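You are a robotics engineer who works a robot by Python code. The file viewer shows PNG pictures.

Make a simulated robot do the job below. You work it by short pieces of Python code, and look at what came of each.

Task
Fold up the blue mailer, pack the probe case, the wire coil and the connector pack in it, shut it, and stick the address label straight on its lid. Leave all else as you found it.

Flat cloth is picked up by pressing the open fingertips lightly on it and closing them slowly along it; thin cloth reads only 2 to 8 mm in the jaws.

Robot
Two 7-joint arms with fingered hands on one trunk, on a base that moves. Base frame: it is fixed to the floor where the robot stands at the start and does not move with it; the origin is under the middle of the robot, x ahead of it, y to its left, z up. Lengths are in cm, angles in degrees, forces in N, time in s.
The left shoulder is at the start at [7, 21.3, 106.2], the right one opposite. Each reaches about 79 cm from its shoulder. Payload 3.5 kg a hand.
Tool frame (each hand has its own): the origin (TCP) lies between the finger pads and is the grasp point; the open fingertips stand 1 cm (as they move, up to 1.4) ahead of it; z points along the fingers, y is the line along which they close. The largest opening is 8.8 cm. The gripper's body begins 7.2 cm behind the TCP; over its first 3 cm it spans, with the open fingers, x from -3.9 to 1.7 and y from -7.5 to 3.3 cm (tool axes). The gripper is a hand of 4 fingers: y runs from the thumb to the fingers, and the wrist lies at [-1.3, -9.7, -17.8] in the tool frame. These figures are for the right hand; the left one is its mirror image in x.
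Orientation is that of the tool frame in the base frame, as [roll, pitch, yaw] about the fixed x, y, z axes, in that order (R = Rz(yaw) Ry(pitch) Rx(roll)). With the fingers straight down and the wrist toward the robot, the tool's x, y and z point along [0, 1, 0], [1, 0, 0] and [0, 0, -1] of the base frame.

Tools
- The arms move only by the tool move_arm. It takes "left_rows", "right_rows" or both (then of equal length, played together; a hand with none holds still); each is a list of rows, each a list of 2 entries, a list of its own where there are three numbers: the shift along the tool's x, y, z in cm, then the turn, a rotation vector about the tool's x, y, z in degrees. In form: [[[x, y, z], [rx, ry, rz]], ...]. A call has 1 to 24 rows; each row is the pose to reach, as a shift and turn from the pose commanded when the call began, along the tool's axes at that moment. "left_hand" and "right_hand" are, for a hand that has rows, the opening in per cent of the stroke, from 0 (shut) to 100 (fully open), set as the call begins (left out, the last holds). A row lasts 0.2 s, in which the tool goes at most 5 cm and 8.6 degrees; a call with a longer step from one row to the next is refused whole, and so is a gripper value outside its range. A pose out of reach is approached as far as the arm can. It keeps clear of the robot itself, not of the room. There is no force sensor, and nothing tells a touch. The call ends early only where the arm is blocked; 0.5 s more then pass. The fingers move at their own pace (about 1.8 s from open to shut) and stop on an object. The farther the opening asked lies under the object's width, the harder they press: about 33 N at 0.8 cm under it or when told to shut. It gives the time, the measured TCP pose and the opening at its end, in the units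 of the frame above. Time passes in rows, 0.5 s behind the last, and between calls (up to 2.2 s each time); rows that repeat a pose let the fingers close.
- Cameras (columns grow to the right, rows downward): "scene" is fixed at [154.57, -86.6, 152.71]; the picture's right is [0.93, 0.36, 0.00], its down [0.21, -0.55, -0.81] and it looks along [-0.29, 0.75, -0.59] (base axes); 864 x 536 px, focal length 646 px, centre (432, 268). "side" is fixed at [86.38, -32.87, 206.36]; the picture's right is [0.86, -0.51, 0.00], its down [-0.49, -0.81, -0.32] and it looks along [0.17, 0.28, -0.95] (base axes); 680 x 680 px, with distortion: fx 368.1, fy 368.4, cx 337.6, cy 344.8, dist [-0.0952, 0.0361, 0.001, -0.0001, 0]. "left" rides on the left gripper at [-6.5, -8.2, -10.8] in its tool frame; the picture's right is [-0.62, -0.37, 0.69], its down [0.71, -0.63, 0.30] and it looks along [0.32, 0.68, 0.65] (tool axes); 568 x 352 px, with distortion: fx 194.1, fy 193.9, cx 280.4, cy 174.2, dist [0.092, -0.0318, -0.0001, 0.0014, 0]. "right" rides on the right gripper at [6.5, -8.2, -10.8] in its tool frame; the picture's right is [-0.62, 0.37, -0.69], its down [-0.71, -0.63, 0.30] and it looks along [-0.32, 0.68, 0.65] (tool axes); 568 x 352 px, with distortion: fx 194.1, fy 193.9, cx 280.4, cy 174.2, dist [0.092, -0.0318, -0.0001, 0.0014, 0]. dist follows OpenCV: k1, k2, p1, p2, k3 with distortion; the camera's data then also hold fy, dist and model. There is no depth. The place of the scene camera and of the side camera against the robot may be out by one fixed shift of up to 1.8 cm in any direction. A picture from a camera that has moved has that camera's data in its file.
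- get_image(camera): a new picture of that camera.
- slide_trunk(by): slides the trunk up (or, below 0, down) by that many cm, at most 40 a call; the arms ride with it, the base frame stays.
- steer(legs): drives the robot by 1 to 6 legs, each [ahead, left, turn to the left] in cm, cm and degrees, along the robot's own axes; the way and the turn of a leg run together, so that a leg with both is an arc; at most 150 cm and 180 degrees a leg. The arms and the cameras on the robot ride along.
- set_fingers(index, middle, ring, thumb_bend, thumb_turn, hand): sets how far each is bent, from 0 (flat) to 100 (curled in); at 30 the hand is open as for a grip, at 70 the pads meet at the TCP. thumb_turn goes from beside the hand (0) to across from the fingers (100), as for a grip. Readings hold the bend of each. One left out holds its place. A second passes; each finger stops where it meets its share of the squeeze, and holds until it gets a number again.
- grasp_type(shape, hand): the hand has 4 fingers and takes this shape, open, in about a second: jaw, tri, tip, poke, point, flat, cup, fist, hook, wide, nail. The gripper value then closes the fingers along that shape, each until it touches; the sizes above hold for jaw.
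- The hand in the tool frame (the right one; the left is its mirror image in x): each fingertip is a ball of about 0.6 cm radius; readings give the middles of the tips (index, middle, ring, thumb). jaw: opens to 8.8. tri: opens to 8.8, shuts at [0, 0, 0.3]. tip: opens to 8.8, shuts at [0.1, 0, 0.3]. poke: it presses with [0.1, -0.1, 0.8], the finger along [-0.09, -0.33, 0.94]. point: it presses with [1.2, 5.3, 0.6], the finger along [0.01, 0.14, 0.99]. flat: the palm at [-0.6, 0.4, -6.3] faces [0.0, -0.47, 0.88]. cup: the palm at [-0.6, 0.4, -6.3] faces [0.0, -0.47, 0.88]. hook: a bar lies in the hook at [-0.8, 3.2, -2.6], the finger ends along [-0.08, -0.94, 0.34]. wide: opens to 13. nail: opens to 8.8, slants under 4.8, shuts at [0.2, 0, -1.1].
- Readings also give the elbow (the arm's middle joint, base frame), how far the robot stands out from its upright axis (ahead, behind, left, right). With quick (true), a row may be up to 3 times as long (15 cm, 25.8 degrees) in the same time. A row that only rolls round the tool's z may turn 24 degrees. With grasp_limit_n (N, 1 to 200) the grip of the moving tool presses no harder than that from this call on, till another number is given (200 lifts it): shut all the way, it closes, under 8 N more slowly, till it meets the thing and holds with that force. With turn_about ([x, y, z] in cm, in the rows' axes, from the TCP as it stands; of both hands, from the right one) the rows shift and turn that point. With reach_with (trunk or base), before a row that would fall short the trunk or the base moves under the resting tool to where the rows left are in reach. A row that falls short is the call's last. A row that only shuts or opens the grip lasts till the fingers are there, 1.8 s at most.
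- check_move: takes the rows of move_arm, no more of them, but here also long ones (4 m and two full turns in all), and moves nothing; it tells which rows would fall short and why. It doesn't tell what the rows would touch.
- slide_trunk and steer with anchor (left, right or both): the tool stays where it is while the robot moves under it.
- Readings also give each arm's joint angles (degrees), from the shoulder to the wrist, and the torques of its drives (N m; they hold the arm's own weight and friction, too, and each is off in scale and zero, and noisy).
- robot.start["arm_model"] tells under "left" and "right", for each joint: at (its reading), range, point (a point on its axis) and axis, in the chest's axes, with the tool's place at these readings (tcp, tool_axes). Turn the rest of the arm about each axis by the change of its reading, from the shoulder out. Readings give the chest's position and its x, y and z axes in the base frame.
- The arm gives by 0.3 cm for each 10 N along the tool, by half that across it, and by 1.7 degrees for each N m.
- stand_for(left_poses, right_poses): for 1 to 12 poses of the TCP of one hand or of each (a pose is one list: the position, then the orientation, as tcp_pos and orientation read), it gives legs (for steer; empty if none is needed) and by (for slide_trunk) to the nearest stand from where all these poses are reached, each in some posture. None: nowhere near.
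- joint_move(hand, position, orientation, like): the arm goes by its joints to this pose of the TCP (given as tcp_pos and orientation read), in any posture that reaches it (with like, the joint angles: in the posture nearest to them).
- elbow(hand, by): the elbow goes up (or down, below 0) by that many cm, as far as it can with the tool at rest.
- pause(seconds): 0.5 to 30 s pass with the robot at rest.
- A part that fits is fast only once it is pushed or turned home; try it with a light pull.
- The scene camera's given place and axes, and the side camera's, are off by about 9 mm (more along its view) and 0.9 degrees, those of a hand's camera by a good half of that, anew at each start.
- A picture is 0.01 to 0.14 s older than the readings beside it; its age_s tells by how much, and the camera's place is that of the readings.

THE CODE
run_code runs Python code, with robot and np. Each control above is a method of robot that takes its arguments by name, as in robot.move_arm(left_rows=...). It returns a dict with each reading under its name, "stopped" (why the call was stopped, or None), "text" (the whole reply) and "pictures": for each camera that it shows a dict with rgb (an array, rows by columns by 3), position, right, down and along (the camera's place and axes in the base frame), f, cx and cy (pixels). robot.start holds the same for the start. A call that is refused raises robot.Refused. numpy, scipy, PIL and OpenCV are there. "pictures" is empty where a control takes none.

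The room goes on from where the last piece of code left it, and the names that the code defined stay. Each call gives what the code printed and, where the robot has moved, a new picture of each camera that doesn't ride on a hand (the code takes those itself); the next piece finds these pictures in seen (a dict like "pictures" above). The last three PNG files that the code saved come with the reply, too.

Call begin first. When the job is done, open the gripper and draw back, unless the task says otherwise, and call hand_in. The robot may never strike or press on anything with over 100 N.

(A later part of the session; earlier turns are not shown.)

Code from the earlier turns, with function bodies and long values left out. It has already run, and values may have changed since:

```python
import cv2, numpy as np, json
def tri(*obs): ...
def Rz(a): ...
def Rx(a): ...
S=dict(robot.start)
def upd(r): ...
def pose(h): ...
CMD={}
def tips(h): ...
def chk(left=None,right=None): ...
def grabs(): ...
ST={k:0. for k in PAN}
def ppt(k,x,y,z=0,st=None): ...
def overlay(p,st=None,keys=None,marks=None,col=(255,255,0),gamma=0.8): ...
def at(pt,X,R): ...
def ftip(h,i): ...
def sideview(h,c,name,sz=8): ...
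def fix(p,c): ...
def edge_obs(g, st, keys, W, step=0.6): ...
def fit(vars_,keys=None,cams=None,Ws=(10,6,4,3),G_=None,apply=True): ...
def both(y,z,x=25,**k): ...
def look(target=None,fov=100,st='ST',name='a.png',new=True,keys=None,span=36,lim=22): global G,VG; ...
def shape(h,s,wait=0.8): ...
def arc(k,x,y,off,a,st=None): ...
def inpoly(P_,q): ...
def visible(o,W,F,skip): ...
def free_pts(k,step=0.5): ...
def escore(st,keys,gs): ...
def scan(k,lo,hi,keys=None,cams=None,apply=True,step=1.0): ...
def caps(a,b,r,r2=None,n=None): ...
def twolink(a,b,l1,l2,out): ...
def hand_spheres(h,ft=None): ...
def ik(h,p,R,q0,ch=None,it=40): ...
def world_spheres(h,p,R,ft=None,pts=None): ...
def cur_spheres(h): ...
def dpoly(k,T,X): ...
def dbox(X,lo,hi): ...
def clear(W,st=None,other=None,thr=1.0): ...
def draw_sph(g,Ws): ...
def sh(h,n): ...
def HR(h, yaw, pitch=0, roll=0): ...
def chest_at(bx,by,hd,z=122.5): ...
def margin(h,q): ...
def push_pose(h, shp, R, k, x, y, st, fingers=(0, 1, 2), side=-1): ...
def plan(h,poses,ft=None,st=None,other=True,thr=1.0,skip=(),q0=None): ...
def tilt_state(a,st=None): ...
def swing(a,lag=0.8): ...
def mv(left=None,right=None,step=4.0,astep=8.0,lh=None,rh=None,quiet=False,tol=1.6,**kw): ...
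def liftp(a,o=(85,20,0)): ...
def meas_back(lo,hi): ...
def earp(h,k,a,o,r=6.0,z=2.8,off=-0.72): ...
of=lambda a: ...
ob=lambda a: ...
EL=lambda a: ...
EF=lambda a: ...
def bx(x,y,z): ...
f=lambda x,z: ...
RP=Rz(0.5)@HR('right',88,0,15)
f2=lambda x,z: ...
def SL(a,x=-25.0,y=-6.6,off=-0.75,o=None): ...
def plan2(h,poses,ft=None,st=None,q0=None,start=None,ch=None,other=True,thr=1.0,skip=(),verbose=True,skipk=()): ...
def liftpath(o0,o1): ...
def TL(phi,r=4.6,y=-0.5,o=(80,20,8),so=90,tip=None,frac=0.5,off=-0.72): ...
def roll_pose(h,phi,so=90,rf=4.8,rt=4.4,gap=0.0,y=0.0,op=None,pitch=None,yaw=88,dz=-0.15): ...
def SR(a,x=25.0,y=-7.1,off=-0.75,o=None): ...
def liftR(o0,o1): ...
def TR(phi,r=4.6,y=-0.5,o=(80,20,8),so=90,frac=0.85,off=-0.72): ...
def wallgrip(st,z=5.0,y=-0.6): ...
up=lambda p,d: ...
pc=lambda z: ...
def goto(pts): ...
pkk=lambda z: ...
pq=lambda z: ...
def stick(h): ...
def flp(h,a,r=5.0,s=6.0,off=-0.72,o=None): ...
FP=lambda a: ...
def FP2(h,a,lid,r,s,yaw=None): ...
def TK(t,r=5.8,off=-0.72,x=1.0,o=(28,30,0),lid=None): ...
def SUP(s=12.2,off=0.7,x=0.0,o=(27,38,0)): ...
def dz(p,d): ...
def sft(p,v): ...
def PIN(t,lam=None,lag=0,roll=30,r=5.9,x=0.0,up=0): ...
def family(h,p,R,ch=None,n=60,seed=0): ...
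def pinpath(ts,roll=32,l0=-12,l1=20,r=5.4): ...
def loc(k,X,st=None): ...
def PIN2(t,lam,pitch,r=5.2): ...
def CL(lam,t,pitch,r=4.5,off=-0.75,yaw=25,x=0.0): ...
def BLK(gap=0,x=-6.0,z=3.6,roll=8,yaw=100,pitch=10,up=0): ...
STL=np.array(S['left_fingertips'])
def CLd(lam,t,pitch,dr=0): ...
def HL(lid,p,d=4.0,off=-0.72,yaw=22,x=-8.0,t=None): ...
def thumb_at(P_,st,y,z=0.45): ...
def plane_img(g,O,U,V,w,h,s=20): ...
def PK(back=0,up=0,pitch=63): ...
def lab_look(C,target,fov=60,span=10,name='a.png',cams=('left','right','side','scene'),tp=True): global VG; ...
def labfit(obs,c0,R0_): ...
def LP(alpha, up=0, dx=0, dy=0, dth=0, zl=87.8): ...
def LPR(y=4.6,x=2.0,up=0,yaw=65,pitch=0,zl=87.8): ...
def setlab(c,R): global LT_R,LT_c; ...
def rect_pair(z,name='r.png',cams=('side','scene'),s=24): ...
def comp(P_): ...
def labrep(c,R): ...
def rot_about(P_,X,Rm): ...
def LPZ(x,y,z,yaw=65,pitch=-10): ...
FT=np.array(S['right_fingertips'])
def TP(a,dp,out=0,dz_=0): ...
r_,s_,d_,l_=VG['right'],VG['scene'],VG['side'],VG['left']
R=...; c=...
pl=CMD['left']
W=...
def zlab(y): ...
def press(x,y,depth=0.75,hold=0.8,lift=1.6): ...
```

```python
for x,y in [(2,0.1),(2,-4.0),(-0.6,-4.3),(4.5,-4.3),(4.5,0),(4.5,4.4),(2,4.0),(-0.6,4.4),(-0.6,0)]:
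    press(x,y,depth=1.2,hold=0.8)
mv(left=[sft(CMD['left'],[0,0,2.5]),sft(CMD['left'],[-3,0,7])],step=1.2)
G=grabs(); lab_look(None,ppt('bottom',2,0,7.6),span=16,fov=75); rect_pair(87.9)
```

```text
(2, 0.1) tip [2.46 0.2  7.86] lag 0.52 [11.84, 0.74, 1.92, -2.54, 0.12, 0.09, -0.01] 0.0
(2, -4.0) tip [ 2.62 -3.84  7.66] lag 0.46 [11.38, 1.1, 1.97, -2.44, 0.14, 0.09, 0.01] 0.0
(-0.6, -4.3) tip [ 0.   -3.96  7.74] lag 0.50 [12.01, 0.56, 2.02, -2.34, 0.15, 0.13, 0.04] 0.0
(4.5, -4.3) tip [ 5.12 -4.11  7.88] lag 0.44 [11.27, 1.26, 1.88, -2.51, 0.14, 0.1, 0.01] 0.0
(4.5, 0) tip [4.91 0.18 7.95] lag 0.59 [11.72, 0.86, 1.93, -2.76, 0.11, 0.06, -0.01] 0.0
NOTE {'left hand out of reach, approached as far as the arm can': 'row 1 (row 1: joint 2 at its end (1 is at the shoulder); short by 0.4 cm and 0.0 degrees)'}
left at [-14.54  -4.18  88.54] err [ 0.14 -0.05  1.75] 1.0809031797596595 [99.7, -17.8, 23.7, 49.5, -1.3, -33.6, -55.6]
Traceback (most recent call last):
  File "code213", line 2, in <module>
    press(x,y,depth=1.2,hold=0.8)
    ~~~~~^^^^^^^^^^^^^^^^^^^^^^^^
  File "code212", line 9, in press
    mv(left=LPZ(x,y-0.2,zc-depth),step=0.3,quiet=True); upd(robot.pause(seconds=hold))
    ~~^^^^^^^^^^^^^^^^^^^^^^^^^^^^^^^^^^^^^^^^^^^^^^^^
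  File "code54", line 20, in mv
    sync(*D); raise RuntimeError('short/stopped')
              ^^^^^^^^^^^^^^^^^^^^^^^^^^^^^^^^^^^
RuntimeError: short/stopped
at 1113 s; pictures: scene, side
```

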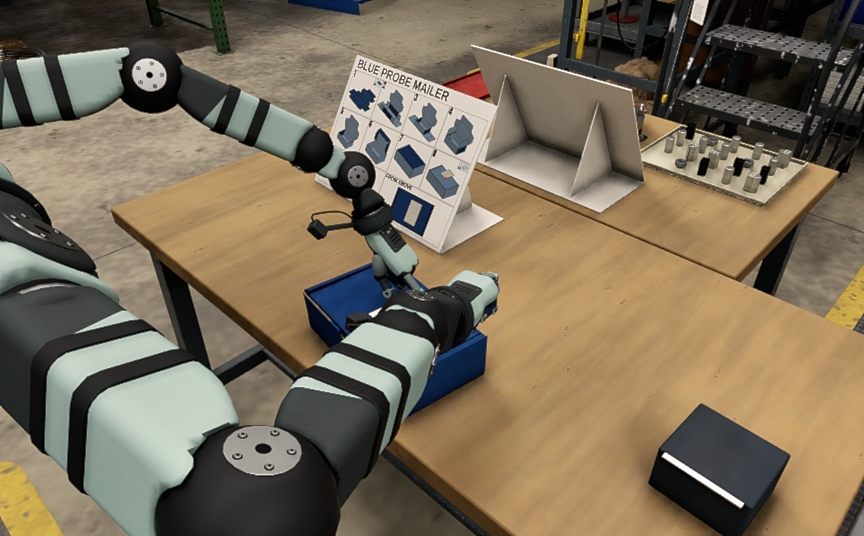

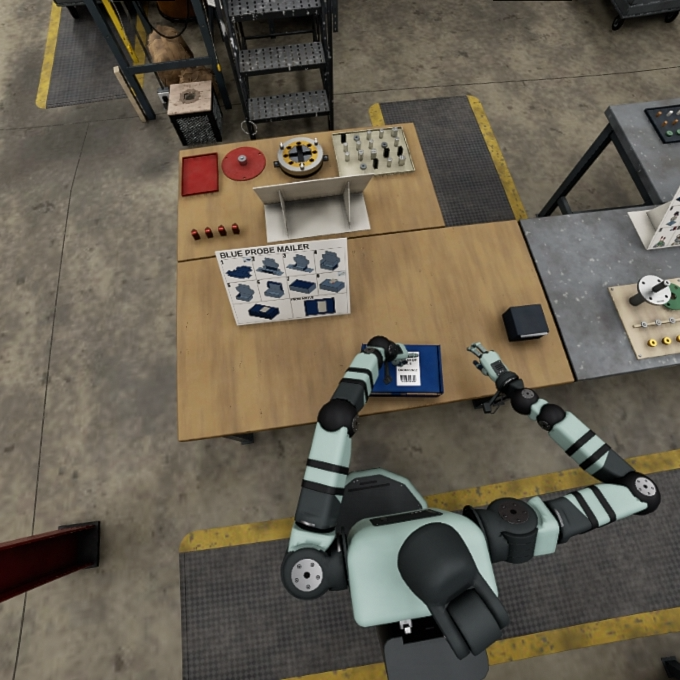

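```python
mv(left=[sft(CMD['left'],[-1,-1,3]),sft(CMD['left'],[-8,-3,7]),(np.array([-36,-10,99.]),HR('left',50,10))],step=2,tol=2.5)
G=grabs(); lab_look(None,ppt('bottom',2,0,7.6),span=16,fov=75); rect_pair(87.9)
```

```text
left at [-35.99 -10.21  98.69] err [ 0.01 -0.21 -0.31] ang 1.1 q [132.6, 26.5, 11.7, 117.2, -17.6, 7.6, -66.8]
at 1117 s; pictures: scene, side, a.png, r.png
```

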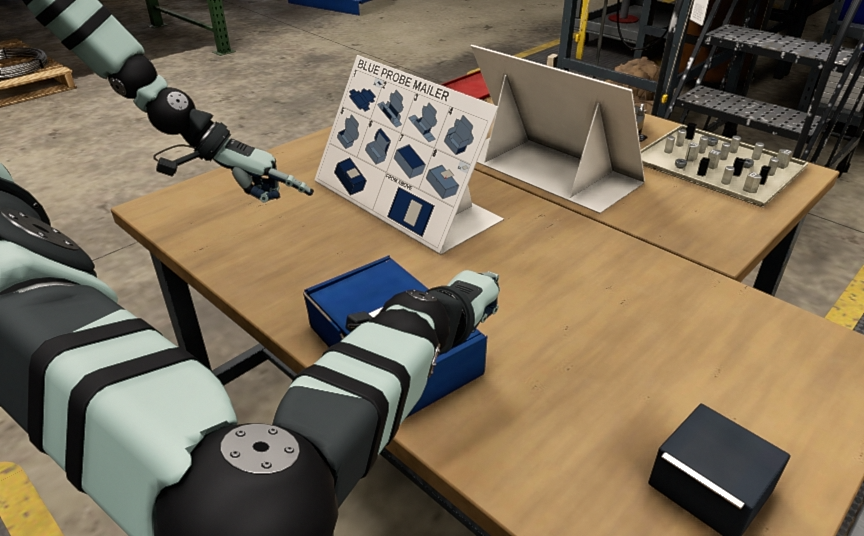

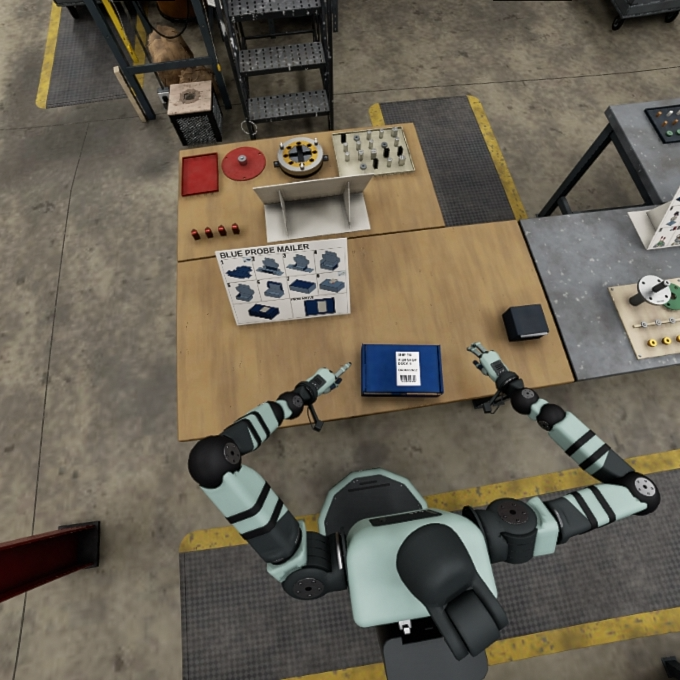

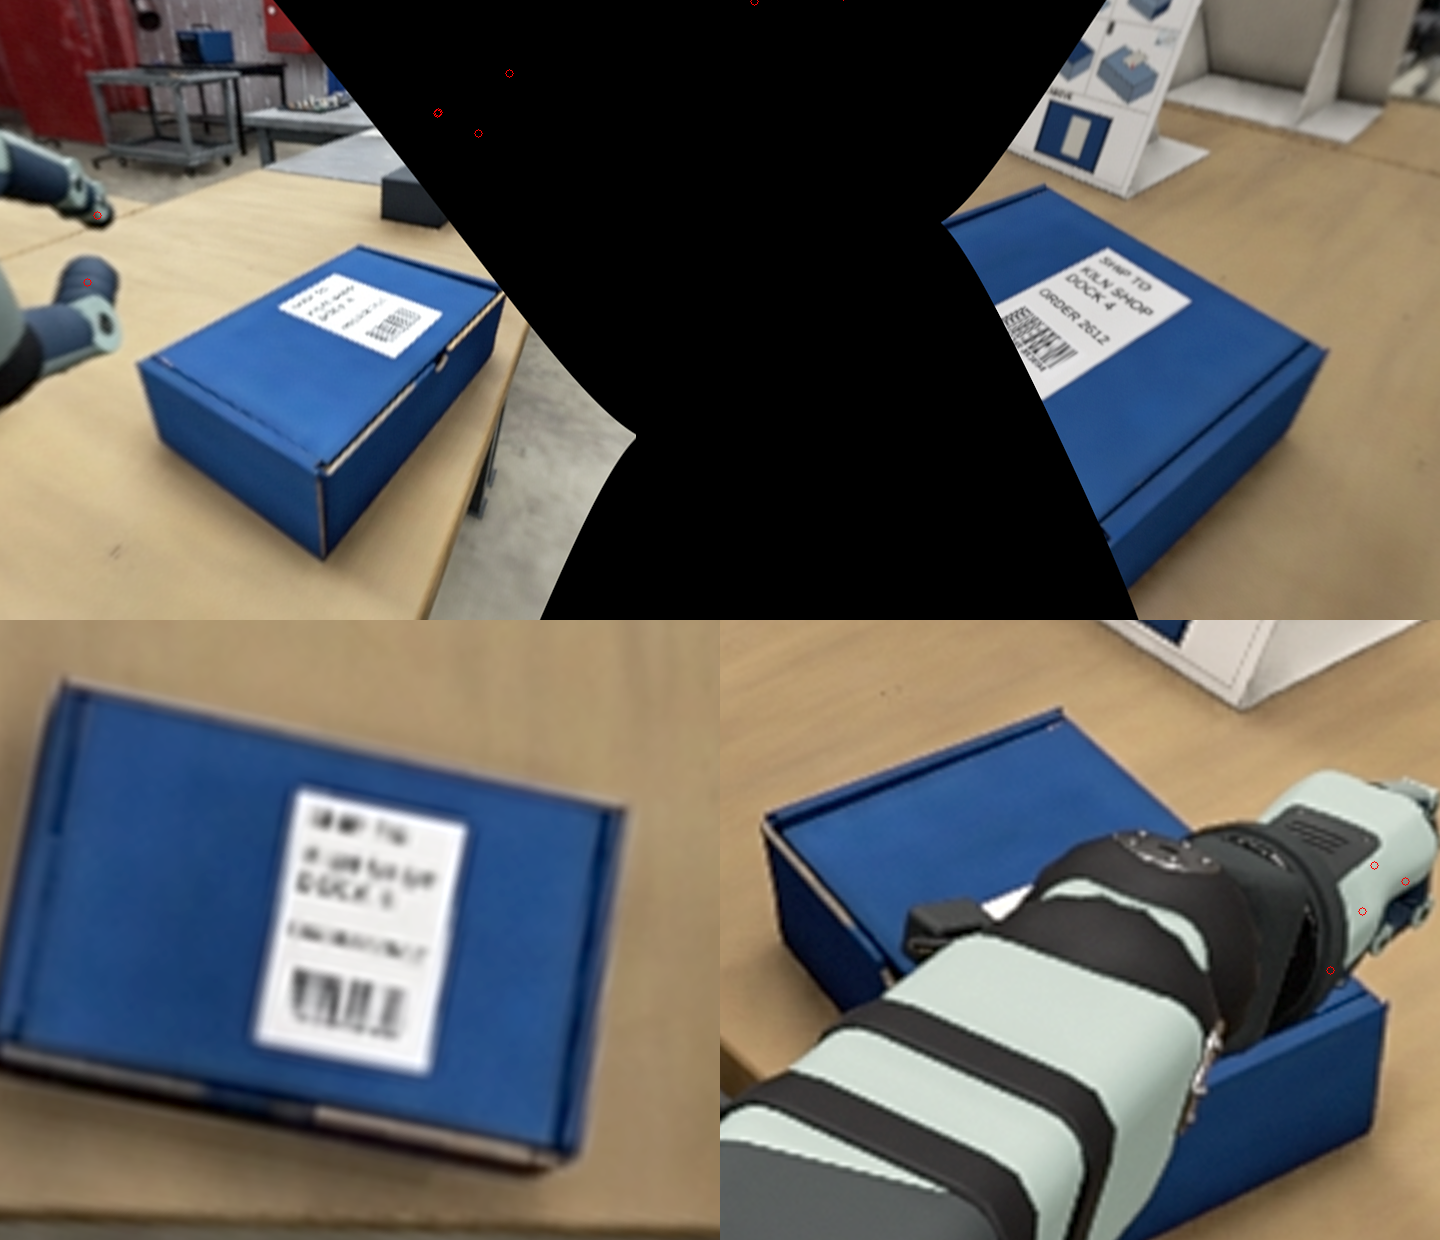

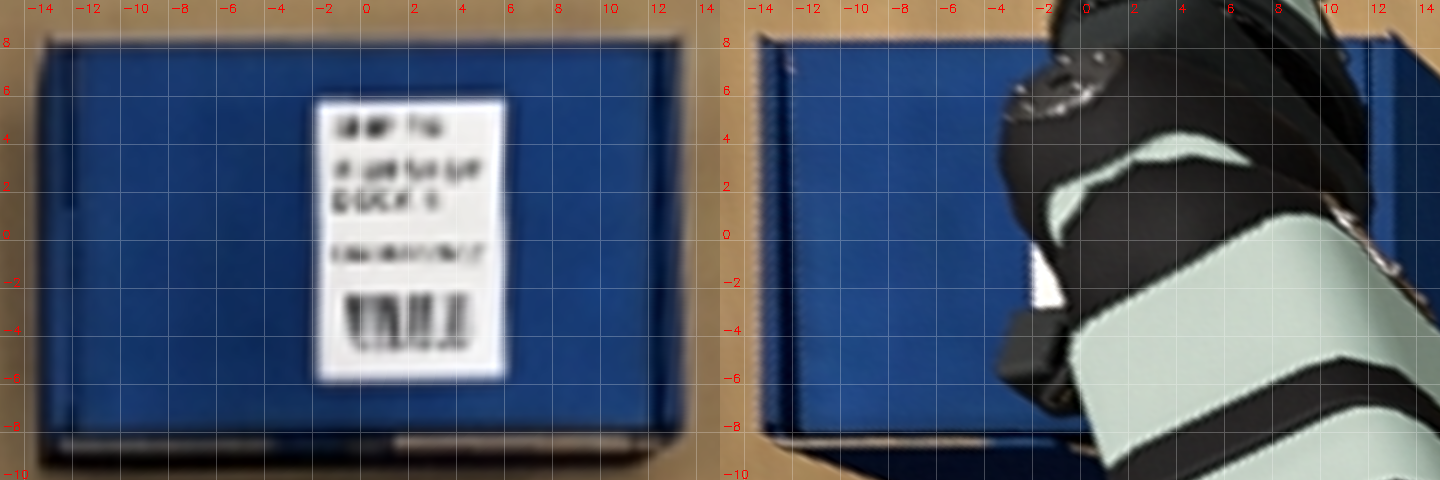

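```python
shape('right','jaw',0.3); mv(right=[CMD['right']]*2,rh=35,quiet=True); upd(robot.pause(seconds=0.8))
def RP(y,z,x=2.0):
    X=ppt('bottom',x,y,0); X[2]=z
    return at([-0.6,0,0],X,Rz(ST['th'])@HR('right',15,0))
W=[RP(0,98,x=8),RP(3.0,92)]
plan2('right',W+[RP(3,88.2),RP(-3,88.0)],thr=None); chk(right=W+[RP(3,88.2),RP(-3,88.0)])
mv(right=W,step=2.5,astep=5)
for y in (3.0,0,-3.0):
    zc=zlab(y)+0.9
    mv(right=[RP(y,zc+1.5),RP(y,zc+0.4)],step=1,quiet=True); t0=S['right_joint torques']
    mv(right=RP(y,zc-0.7),step=0.25,quiet=True); upd(robot.pause(seconds=1.2))
    print(y,'lag %.2f'%(pose('right')[0][2]-CMD['right'][0][2]),t0,S['right_joint torques'],loc('bottom',tips('right')).round(1).tolist())
    mv(right=RP(y,zc+1.5),step=0.8,quiet=True)
mv(right=RP(-3,97),step=2)
```

```text
Traceback (most recent call last):
  File "code215", line 1, in <module>
    shape('right','jaw',0.3); mv(right=[CMD['right']]*2,rh=35,quiet=True); upd(robot.pause(seconds=0.8))
    ~~~~~^^^^^^^^^^^^^^^^^^^
  File "code28", line 19, in shape
    def shape(h,s,wait=0.8): upd(robot.grasp_type(shape=s,hand=h)); wait and upd(robot.pause(seconds=wait))
                                                                                 ~~~~~~~~~~~^^^^^^^^^^^^^^
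Refused: 0.3 is not a number from 0.5 to 30
at 1118 s; pictures: scene, side
```

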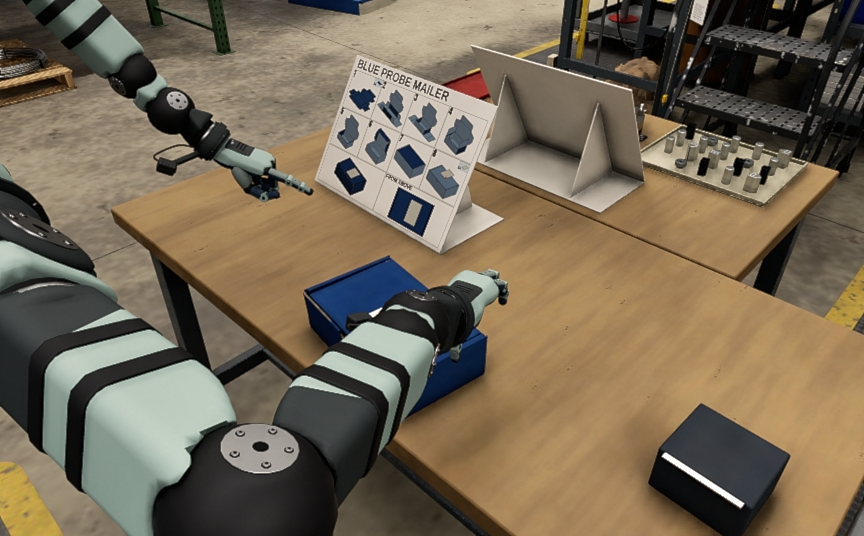

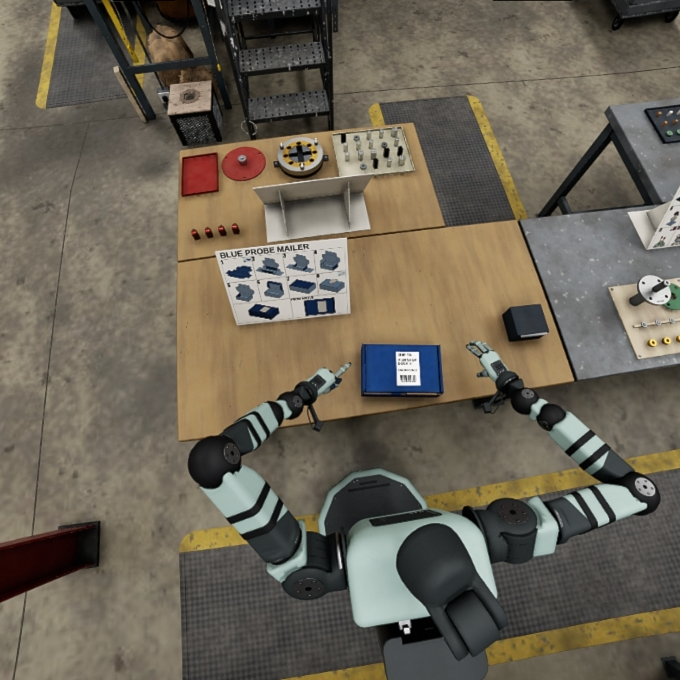

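```python
mv(right=[CMD['right']]*2,rh=35,quiet=True); upd(robot.pause(seconds=0.8))
def RP(y,z,x=2.0):
    X=ppt('bottom',x,y,0); X[2]=z
    return at([-0.6,0,0],X,Rz(ST['th'])@HR('right',15,0))
W=[RP(0,98,x=8),RP(3.0,92)]
print(S['right_joint angles'],S['right_elbow'],S['right_fingertips'])
plan2('right',W+[RP(3,89),RP(-3,88.8)],thr=2); chk(right=W+[RP(3,88.2),RP(-3,88.0)])
```

```text
[42.7, 91.1, 119.2, 122.6, 8.8, 18.1, -92.0] [135.95, -74.96, 122.26] [[0.44, 2.17, 0.46], [-0.96, 2.17, 0.31], [-2.39, 2.19, 0.07], [0.05, -2.19, 0.23]]
0 [-4.2 -7.6 98. ] e0.0 m2 [68, 48, 122, 110, 82, 38, -48] []
1 [-9.6 -3.7 92. ] e0.0 m6 [64, 37, 117, 95, 67, 46, -60] []
2 [-9.6 -3.7 89. ] e0.0 m24 [61, 37, 114, 93, 59, 46, -65] [(-0.1, 'index', 'lid'), (0.0, 'middle', 'lid'), (0.2, 'thumb', 'lid'), (0.3, 'ring', 'lid')]
3 [-10.6  -9.6  88.8] e0.0 m16 [57, 40, 115, 108, 68, 53, -52] [(-0.2, 'index', 'lid'), (0.0, 'middle', 'lid'), (0.2, 'ring', 'lid'), (0.2, 'thumb', 'lid'), (1.7, 'thumb', 'tuck')]
every row is in reach
right fingertips at the last pose, as now bent (base frame): [[119.3, -17.4, 87.5], [120.7, -17.8, 87.6], [122.0, -18.2, 87.9], [118.5, -21.7, 87.7]]
at 1120 s; pictures: scene, side
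```

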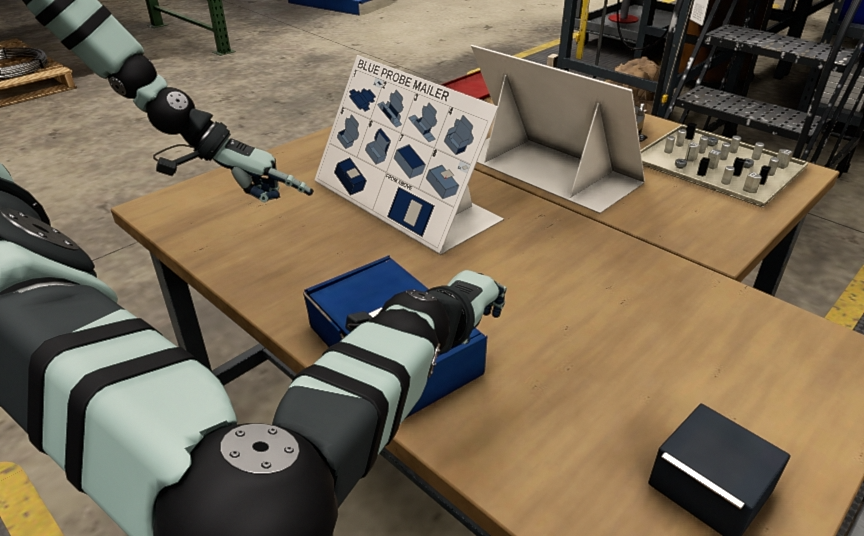

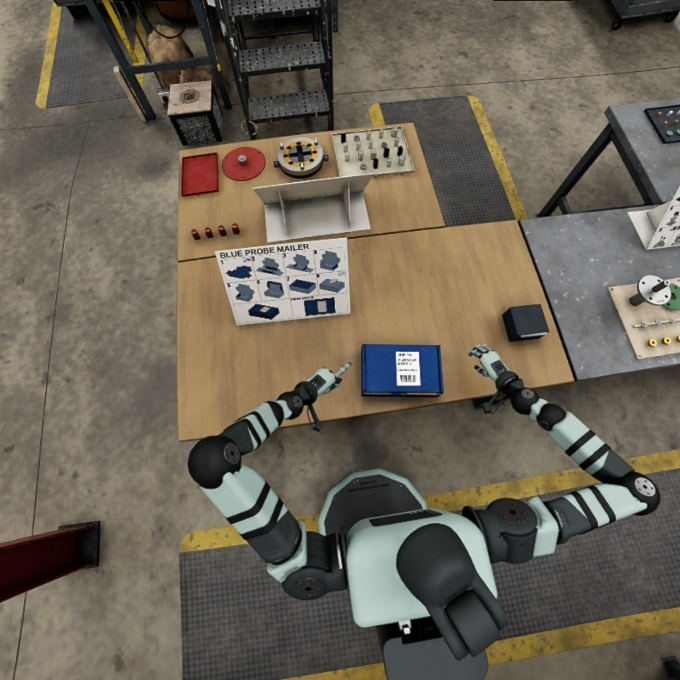

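```python
mv(right=W,step=2.5,astep=5)
for y in (2.9,0,-2.9):
    zc=zlab(y)+0.95
    mv(right=[RP(y,zc+1.5),RP(y,zc+0.4)],step=1,quiet=True); t0=S['right_joint torques']
    mv(right=RP(y,zc-0.75),step=0.25,quiet=True); upd(robot.pause(seconds=1.2))
    print(y,'lag %.2f'%(pose('right')[0][2]-CMD['right'][0][2]),t0,S['right_joint torques'],loc('bottom',tips('right')).round(1).tolist())
    mv(right=RP(y,zc+1.5),step=0.8,quiet=True)
mv(right=[RP(-3,95),(np.array([10,-12,100.]),HR('right',30,15))],step=2.5,astep=5)
G=grabs(); lab_look(None,ppt('bottom',0,0,6),span=18,fov=75,tp=False); rect_pair(87.85)
```

```text
right at [-9.52 -3.54 91.96] err [ 0.11  0.11 -0.04] ang 0.3 q [69.2, 38.9, 108.4, 96.8, 64.0, 42.8, -56.3]
2.9 lag 0.84 [12.78, 2.75, 6.14, 1.59, -0.9, 0.39, 0.12] [5.81, 5.9, 0.47, -1.95, 0.99, 0.6, -0.23] [[0.6, 5.1, 8.3], [1.9, 5.4, 8.2], [3.4, 5.9, 8.5], [2.1, 1.1, 8.4]]
0 lag 0.83 [12.89, 3.61, 6.39, 1.36, -0.88, 0.51, 0.13] [4.84, 5.59, 0.44, -2.57, 0.96, 0.25, -0.04] [[0.7, 2.4, 8.2], [2.0, 2.7, 8.2], [3.4, 3.2, 8.4], [2.1, -1.6, 8.1]]
-2.9 lag 0.88 [12.57, 2.64, 6.35, 1.28, -0.7, 0.44, 0.1] [4.16, 5.98, -0.42, -2.54, 1.41, -0.08, -0.14] [[0.6, -0.4, 8.0], [1.9, 0.1, 8.2], [3.3, 0.4, 8.4], [2.1, -4.5, 8.0]]
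right at [ 10.32 -11.93  99.89] err [ 0.32  0.07 -0.11] ang 0.3 q [63.6, 91.0, 108.9, 113.6, 29.7, -3.7, -97.5]
at 1144 s; pictures: scene, side, a.png, r.png
```

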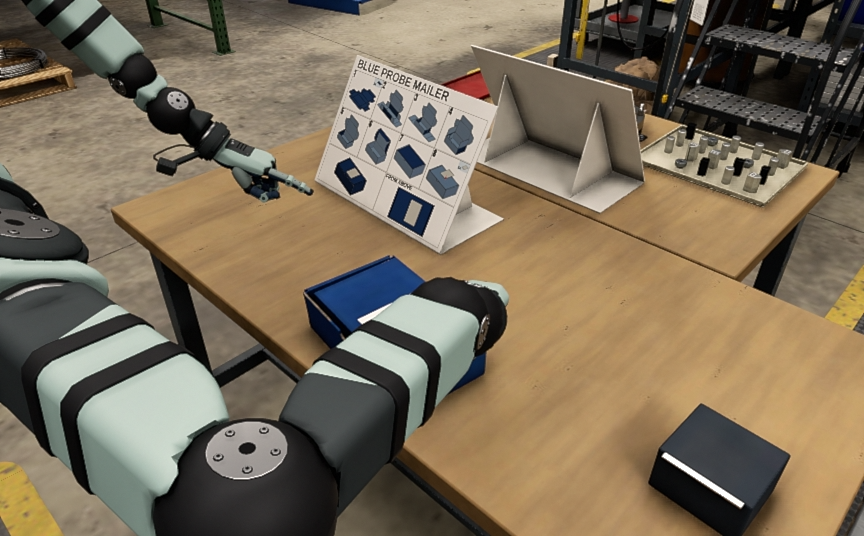

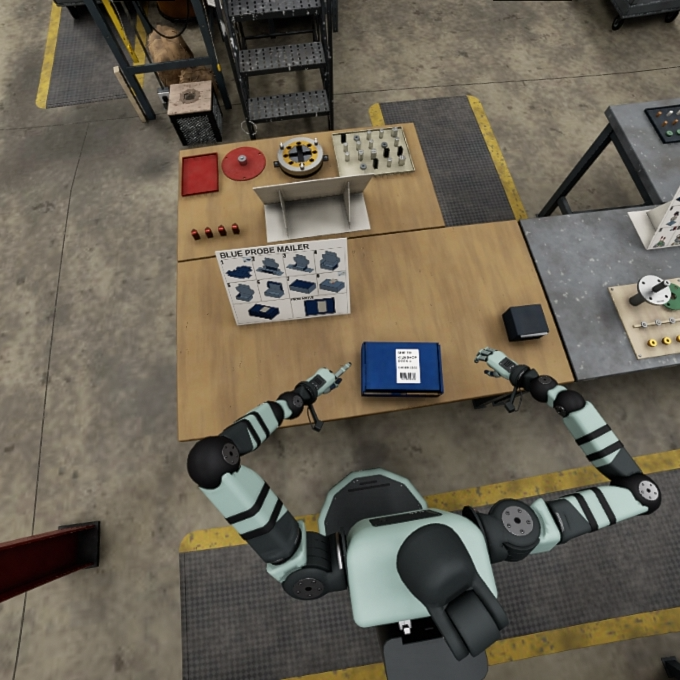

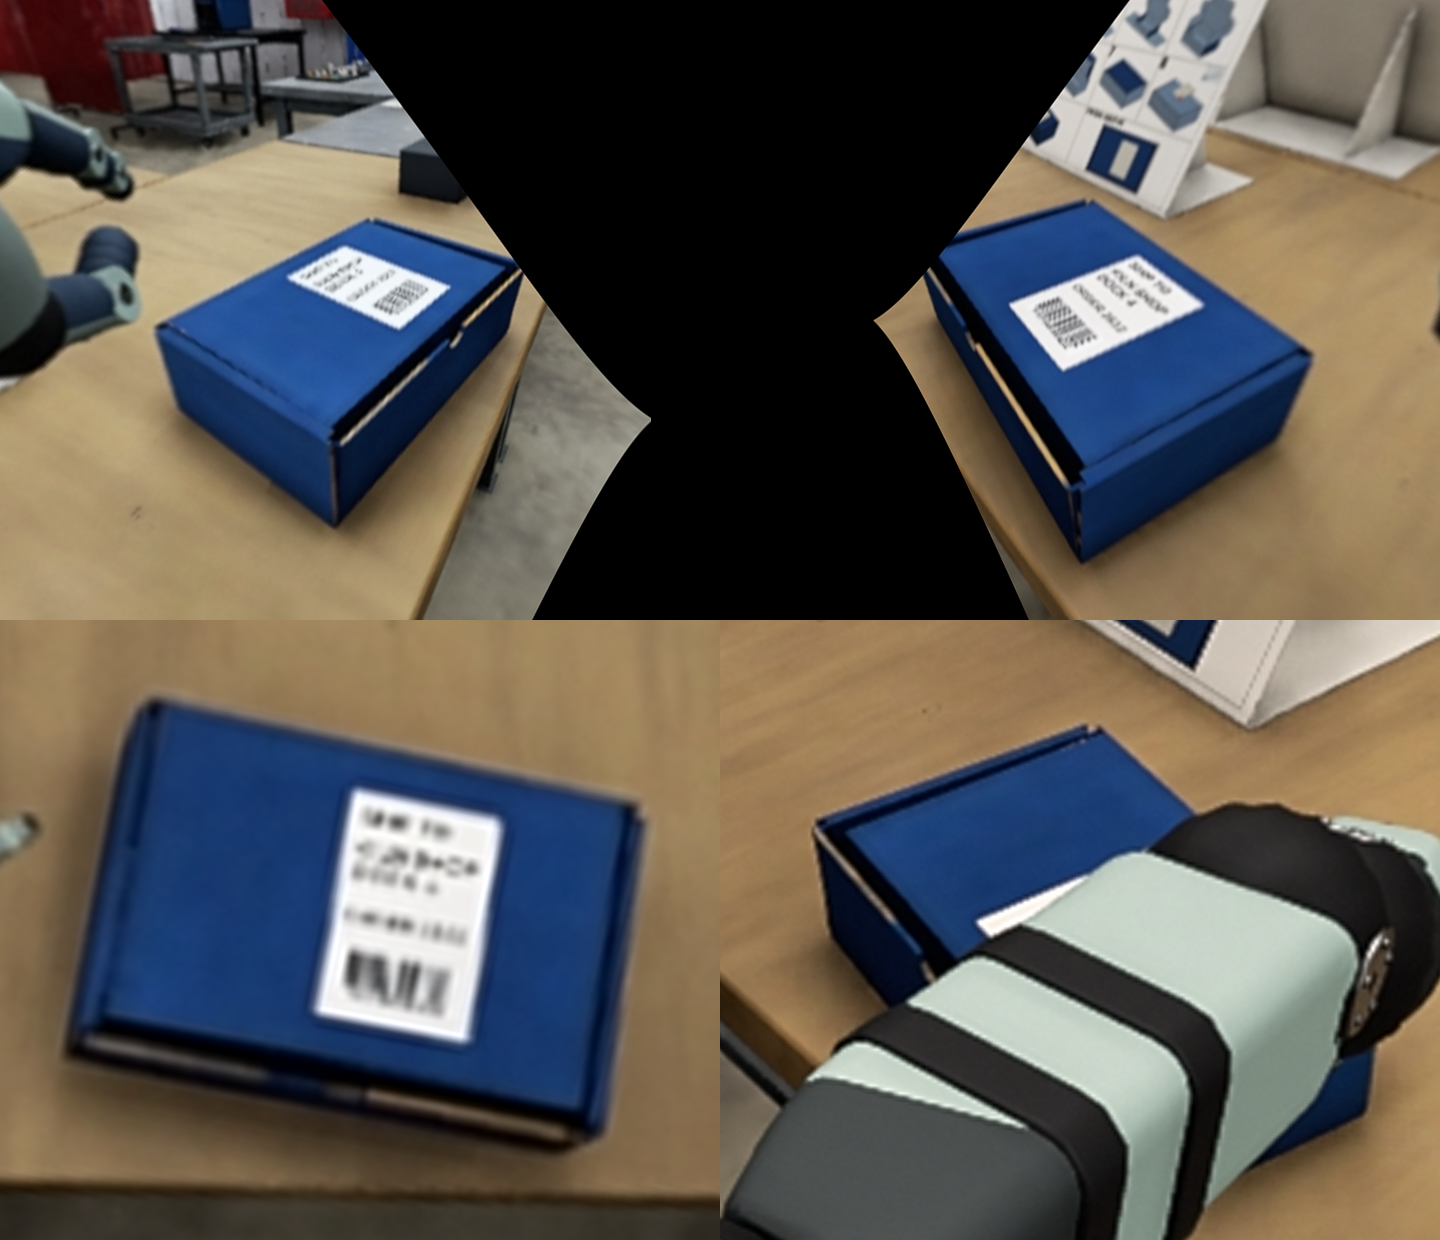

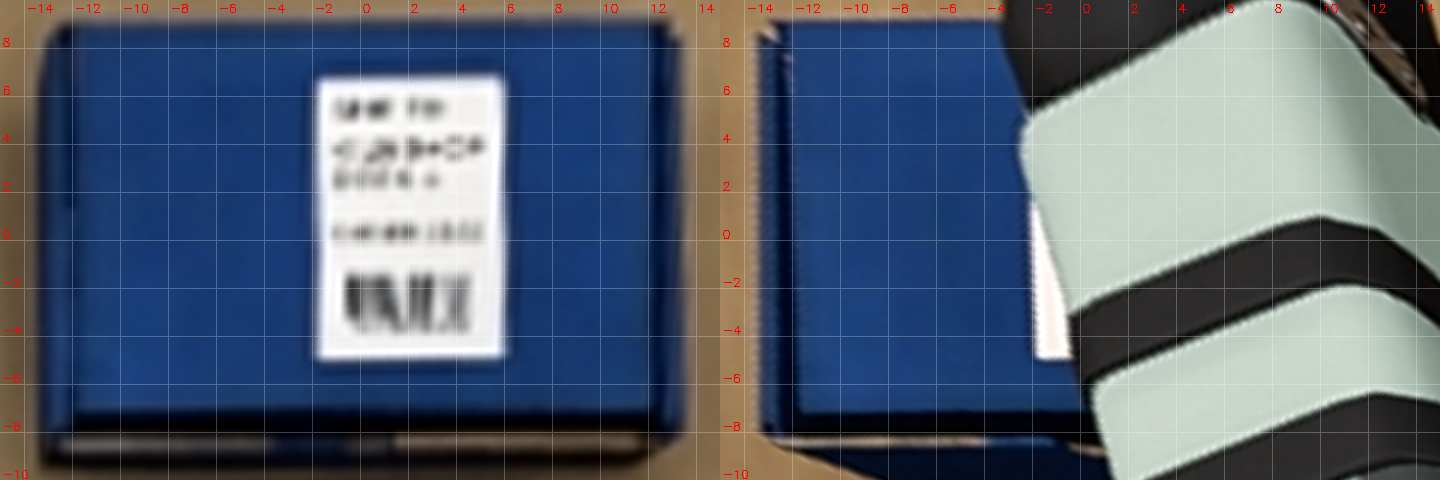

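```python
zc=zlab(0)+0.95
mv(right=[RP(0,96,x=3),RP(1.0,zc+1.5,x=0.5),RP(1.0,zc+0.3,x=0.5)],step=2,astep=5,quiet=True)
mv(right=[RP(0.9,zc-0.15,x=0.5),RP(0.7,zc-0.35,x=0.5)],step=0.25,quiet=True); print(loc('bottom',tips('right')).round(1).tolist(),'lag',pose('right')[0]-CMD['right'][0],S['right_joint torques'])
mv(right=RP(-0.6,zc-0.35,x=0.5),step=0.2,quiet=True); print(loc('bottom',tips('right')).round(1).tolist(),'lag',pose('right')[0]-CMD['right'][0],S['right_joint torques'])
G=grabs(); lab_look(None,ppt('bottom',0,0,6),span=18,fov=75,tp=False); rect_pair(87.85)
```

```text
[[-1.0, 2.9, 8.1], [0.3, 3.3, 8.1], [1.8, 3.7, 8.4], [0.5, -1.2, 8.1]] lag [0.15 0.37 0.43] [7.69, 3.89, 2.56, 0.37, 0.58, -0.17, 0.0]
[[-0.7, 2.1, 8.3], [0.8, 2.1, 8.3], [2.1, 2.6, 8.5], [0.9, -2.2, 8.2]] lag [0.55 0.59 0.56] [6.08, 2.56, 1.59, 1.57, 0.88, -1.03, -0.02]
at 1152 s; pictures: scene, side, a.png, r.png
```

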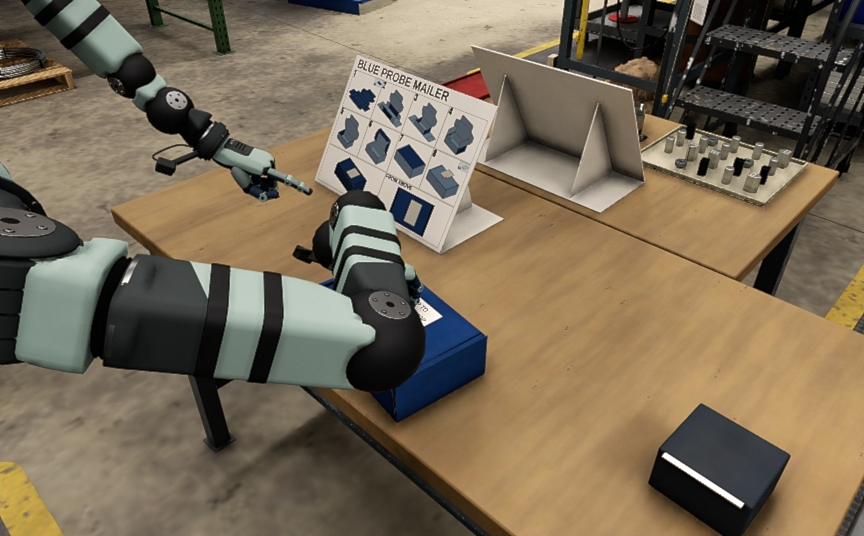

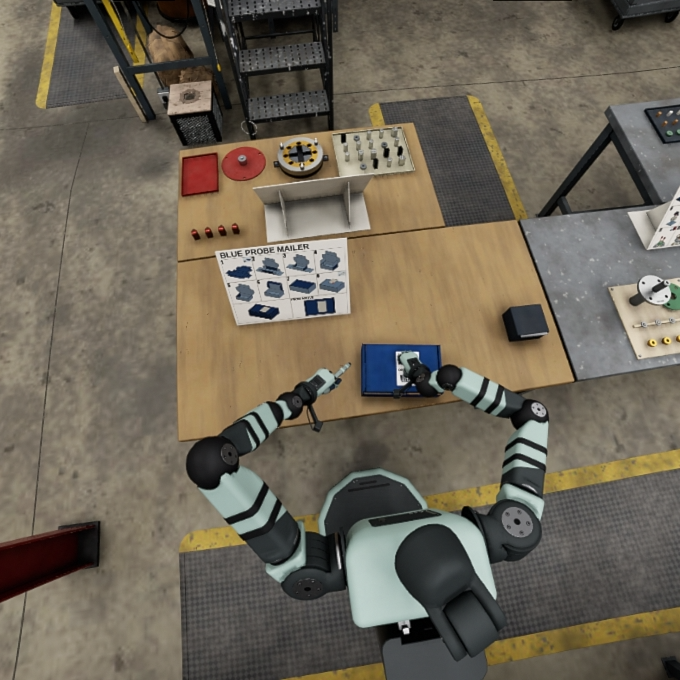

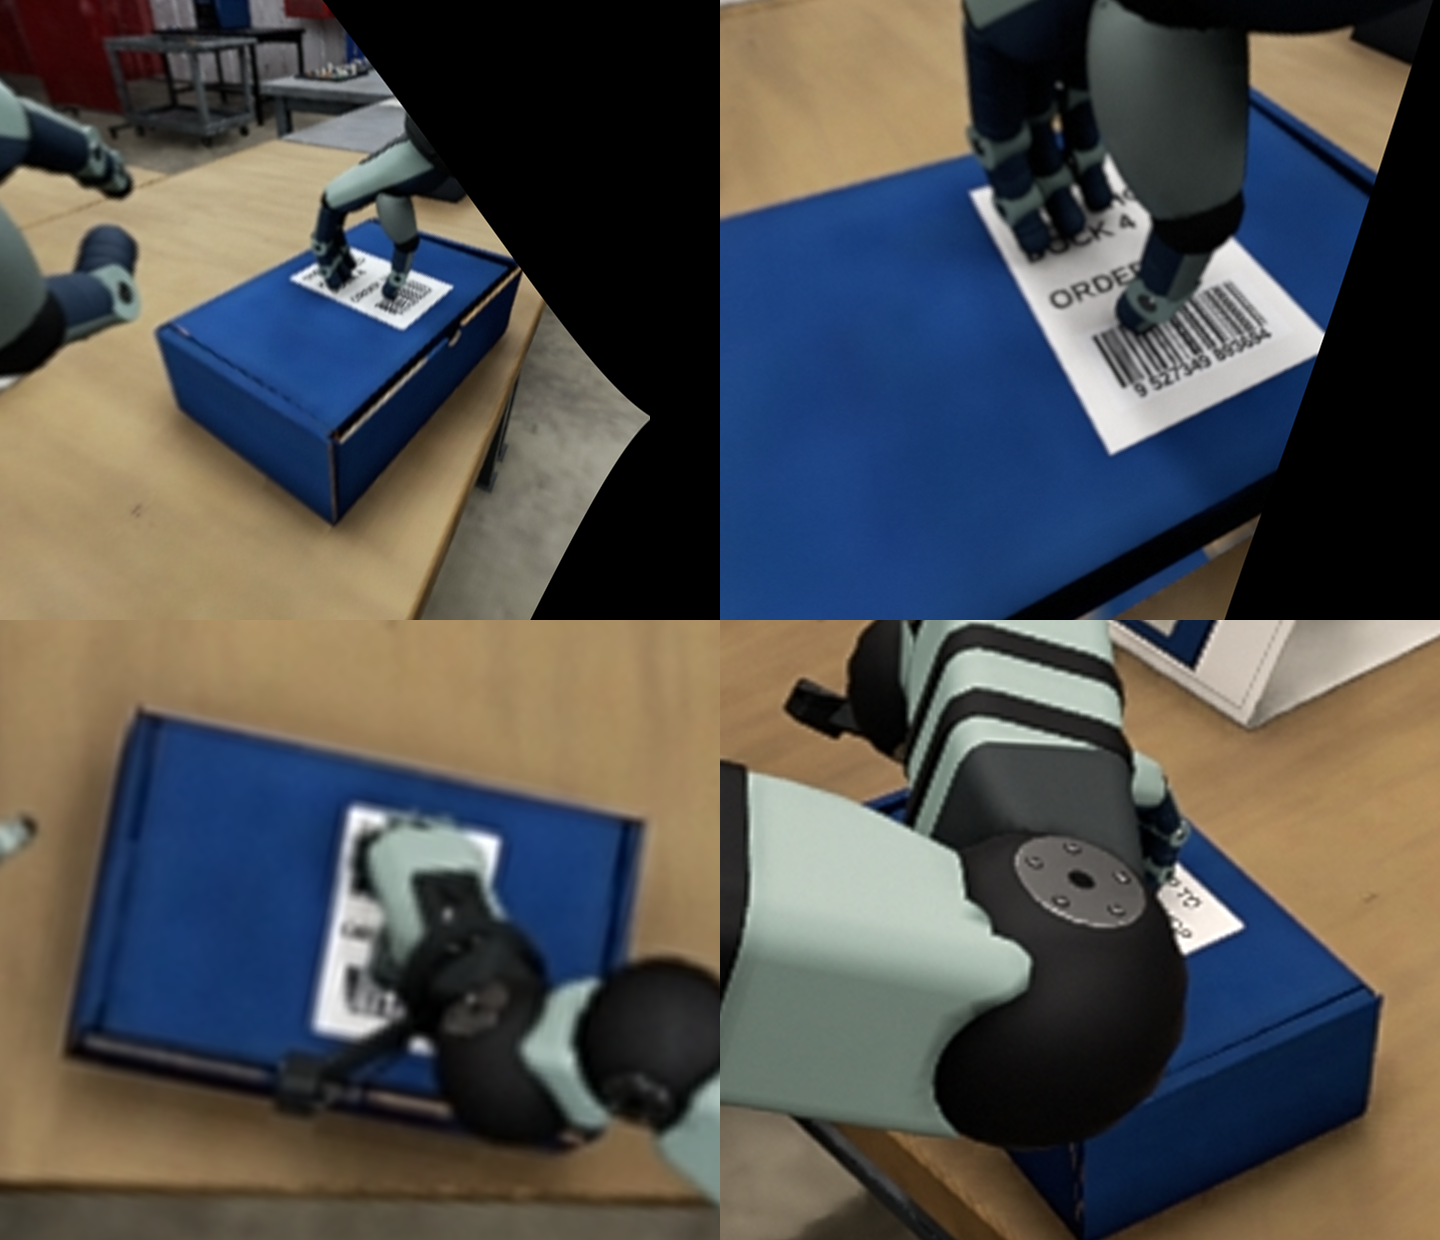

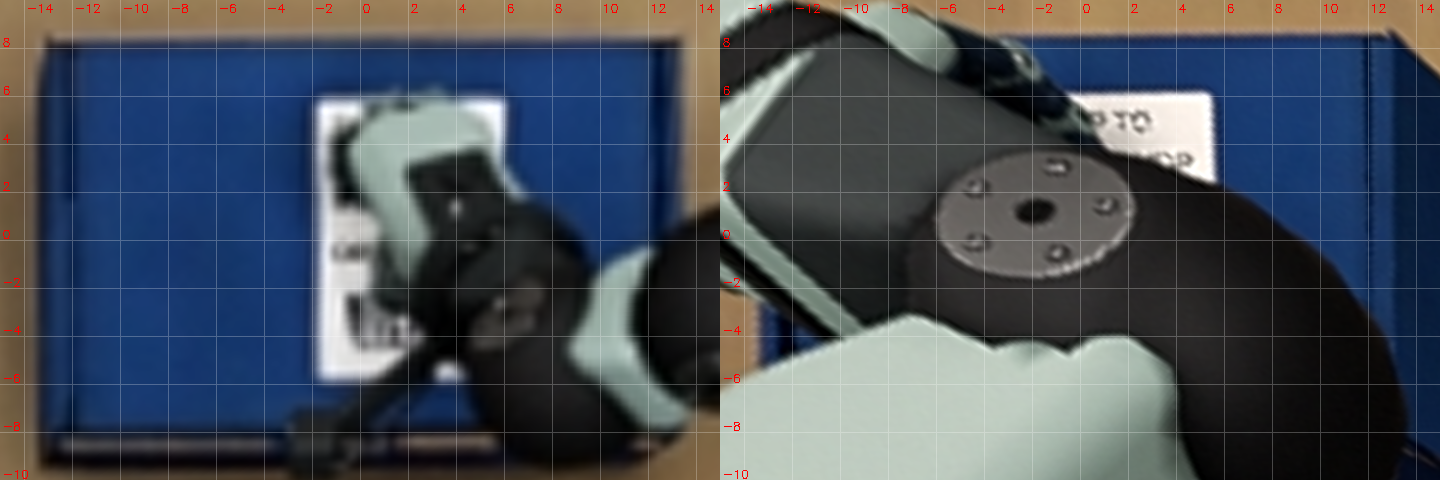

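```python
mv(right=RP(-0.85,zc-0.35,x=0.5),step=0.2,quiet=True); upd(robot.pause(seconds=1.5))
mv(right=[RP(-0.85,zc+0.1,x=0.5),RP(-0.85,zc+0.8,x=0.5),RP(-0.85,zc+3,x=0.5)],step=0.35,quiet=True)
mv(right=[RP(-3,96),(np.array([12,-14,101.]),HR('right',30,15))],step=2.5,astep=5,rh=100)
shape('left','jaw',0.8); mv(left=[CMD['left']]*2,lh=100,quiet=True)
G=grabs(); G1=G; rect_pair(87.85,name='r0.png')
upd(robot.pause(seconds=30))
G=grabs(); lab_look(None,ppt('bottom',0,0,6),span=18,fov=75,tp=False); rect_pair(87.85)
```

```text
right at [ 12.16 -13.99 100.79] err [ 0.16  0.01 -0.21] ang 0.1 q [71.2, 96.2, 101.4, 114.9, 29.3, -7.7, -98.6]
at 1195 s; pictures: scene, side, r0.png, a.png, r.png
```

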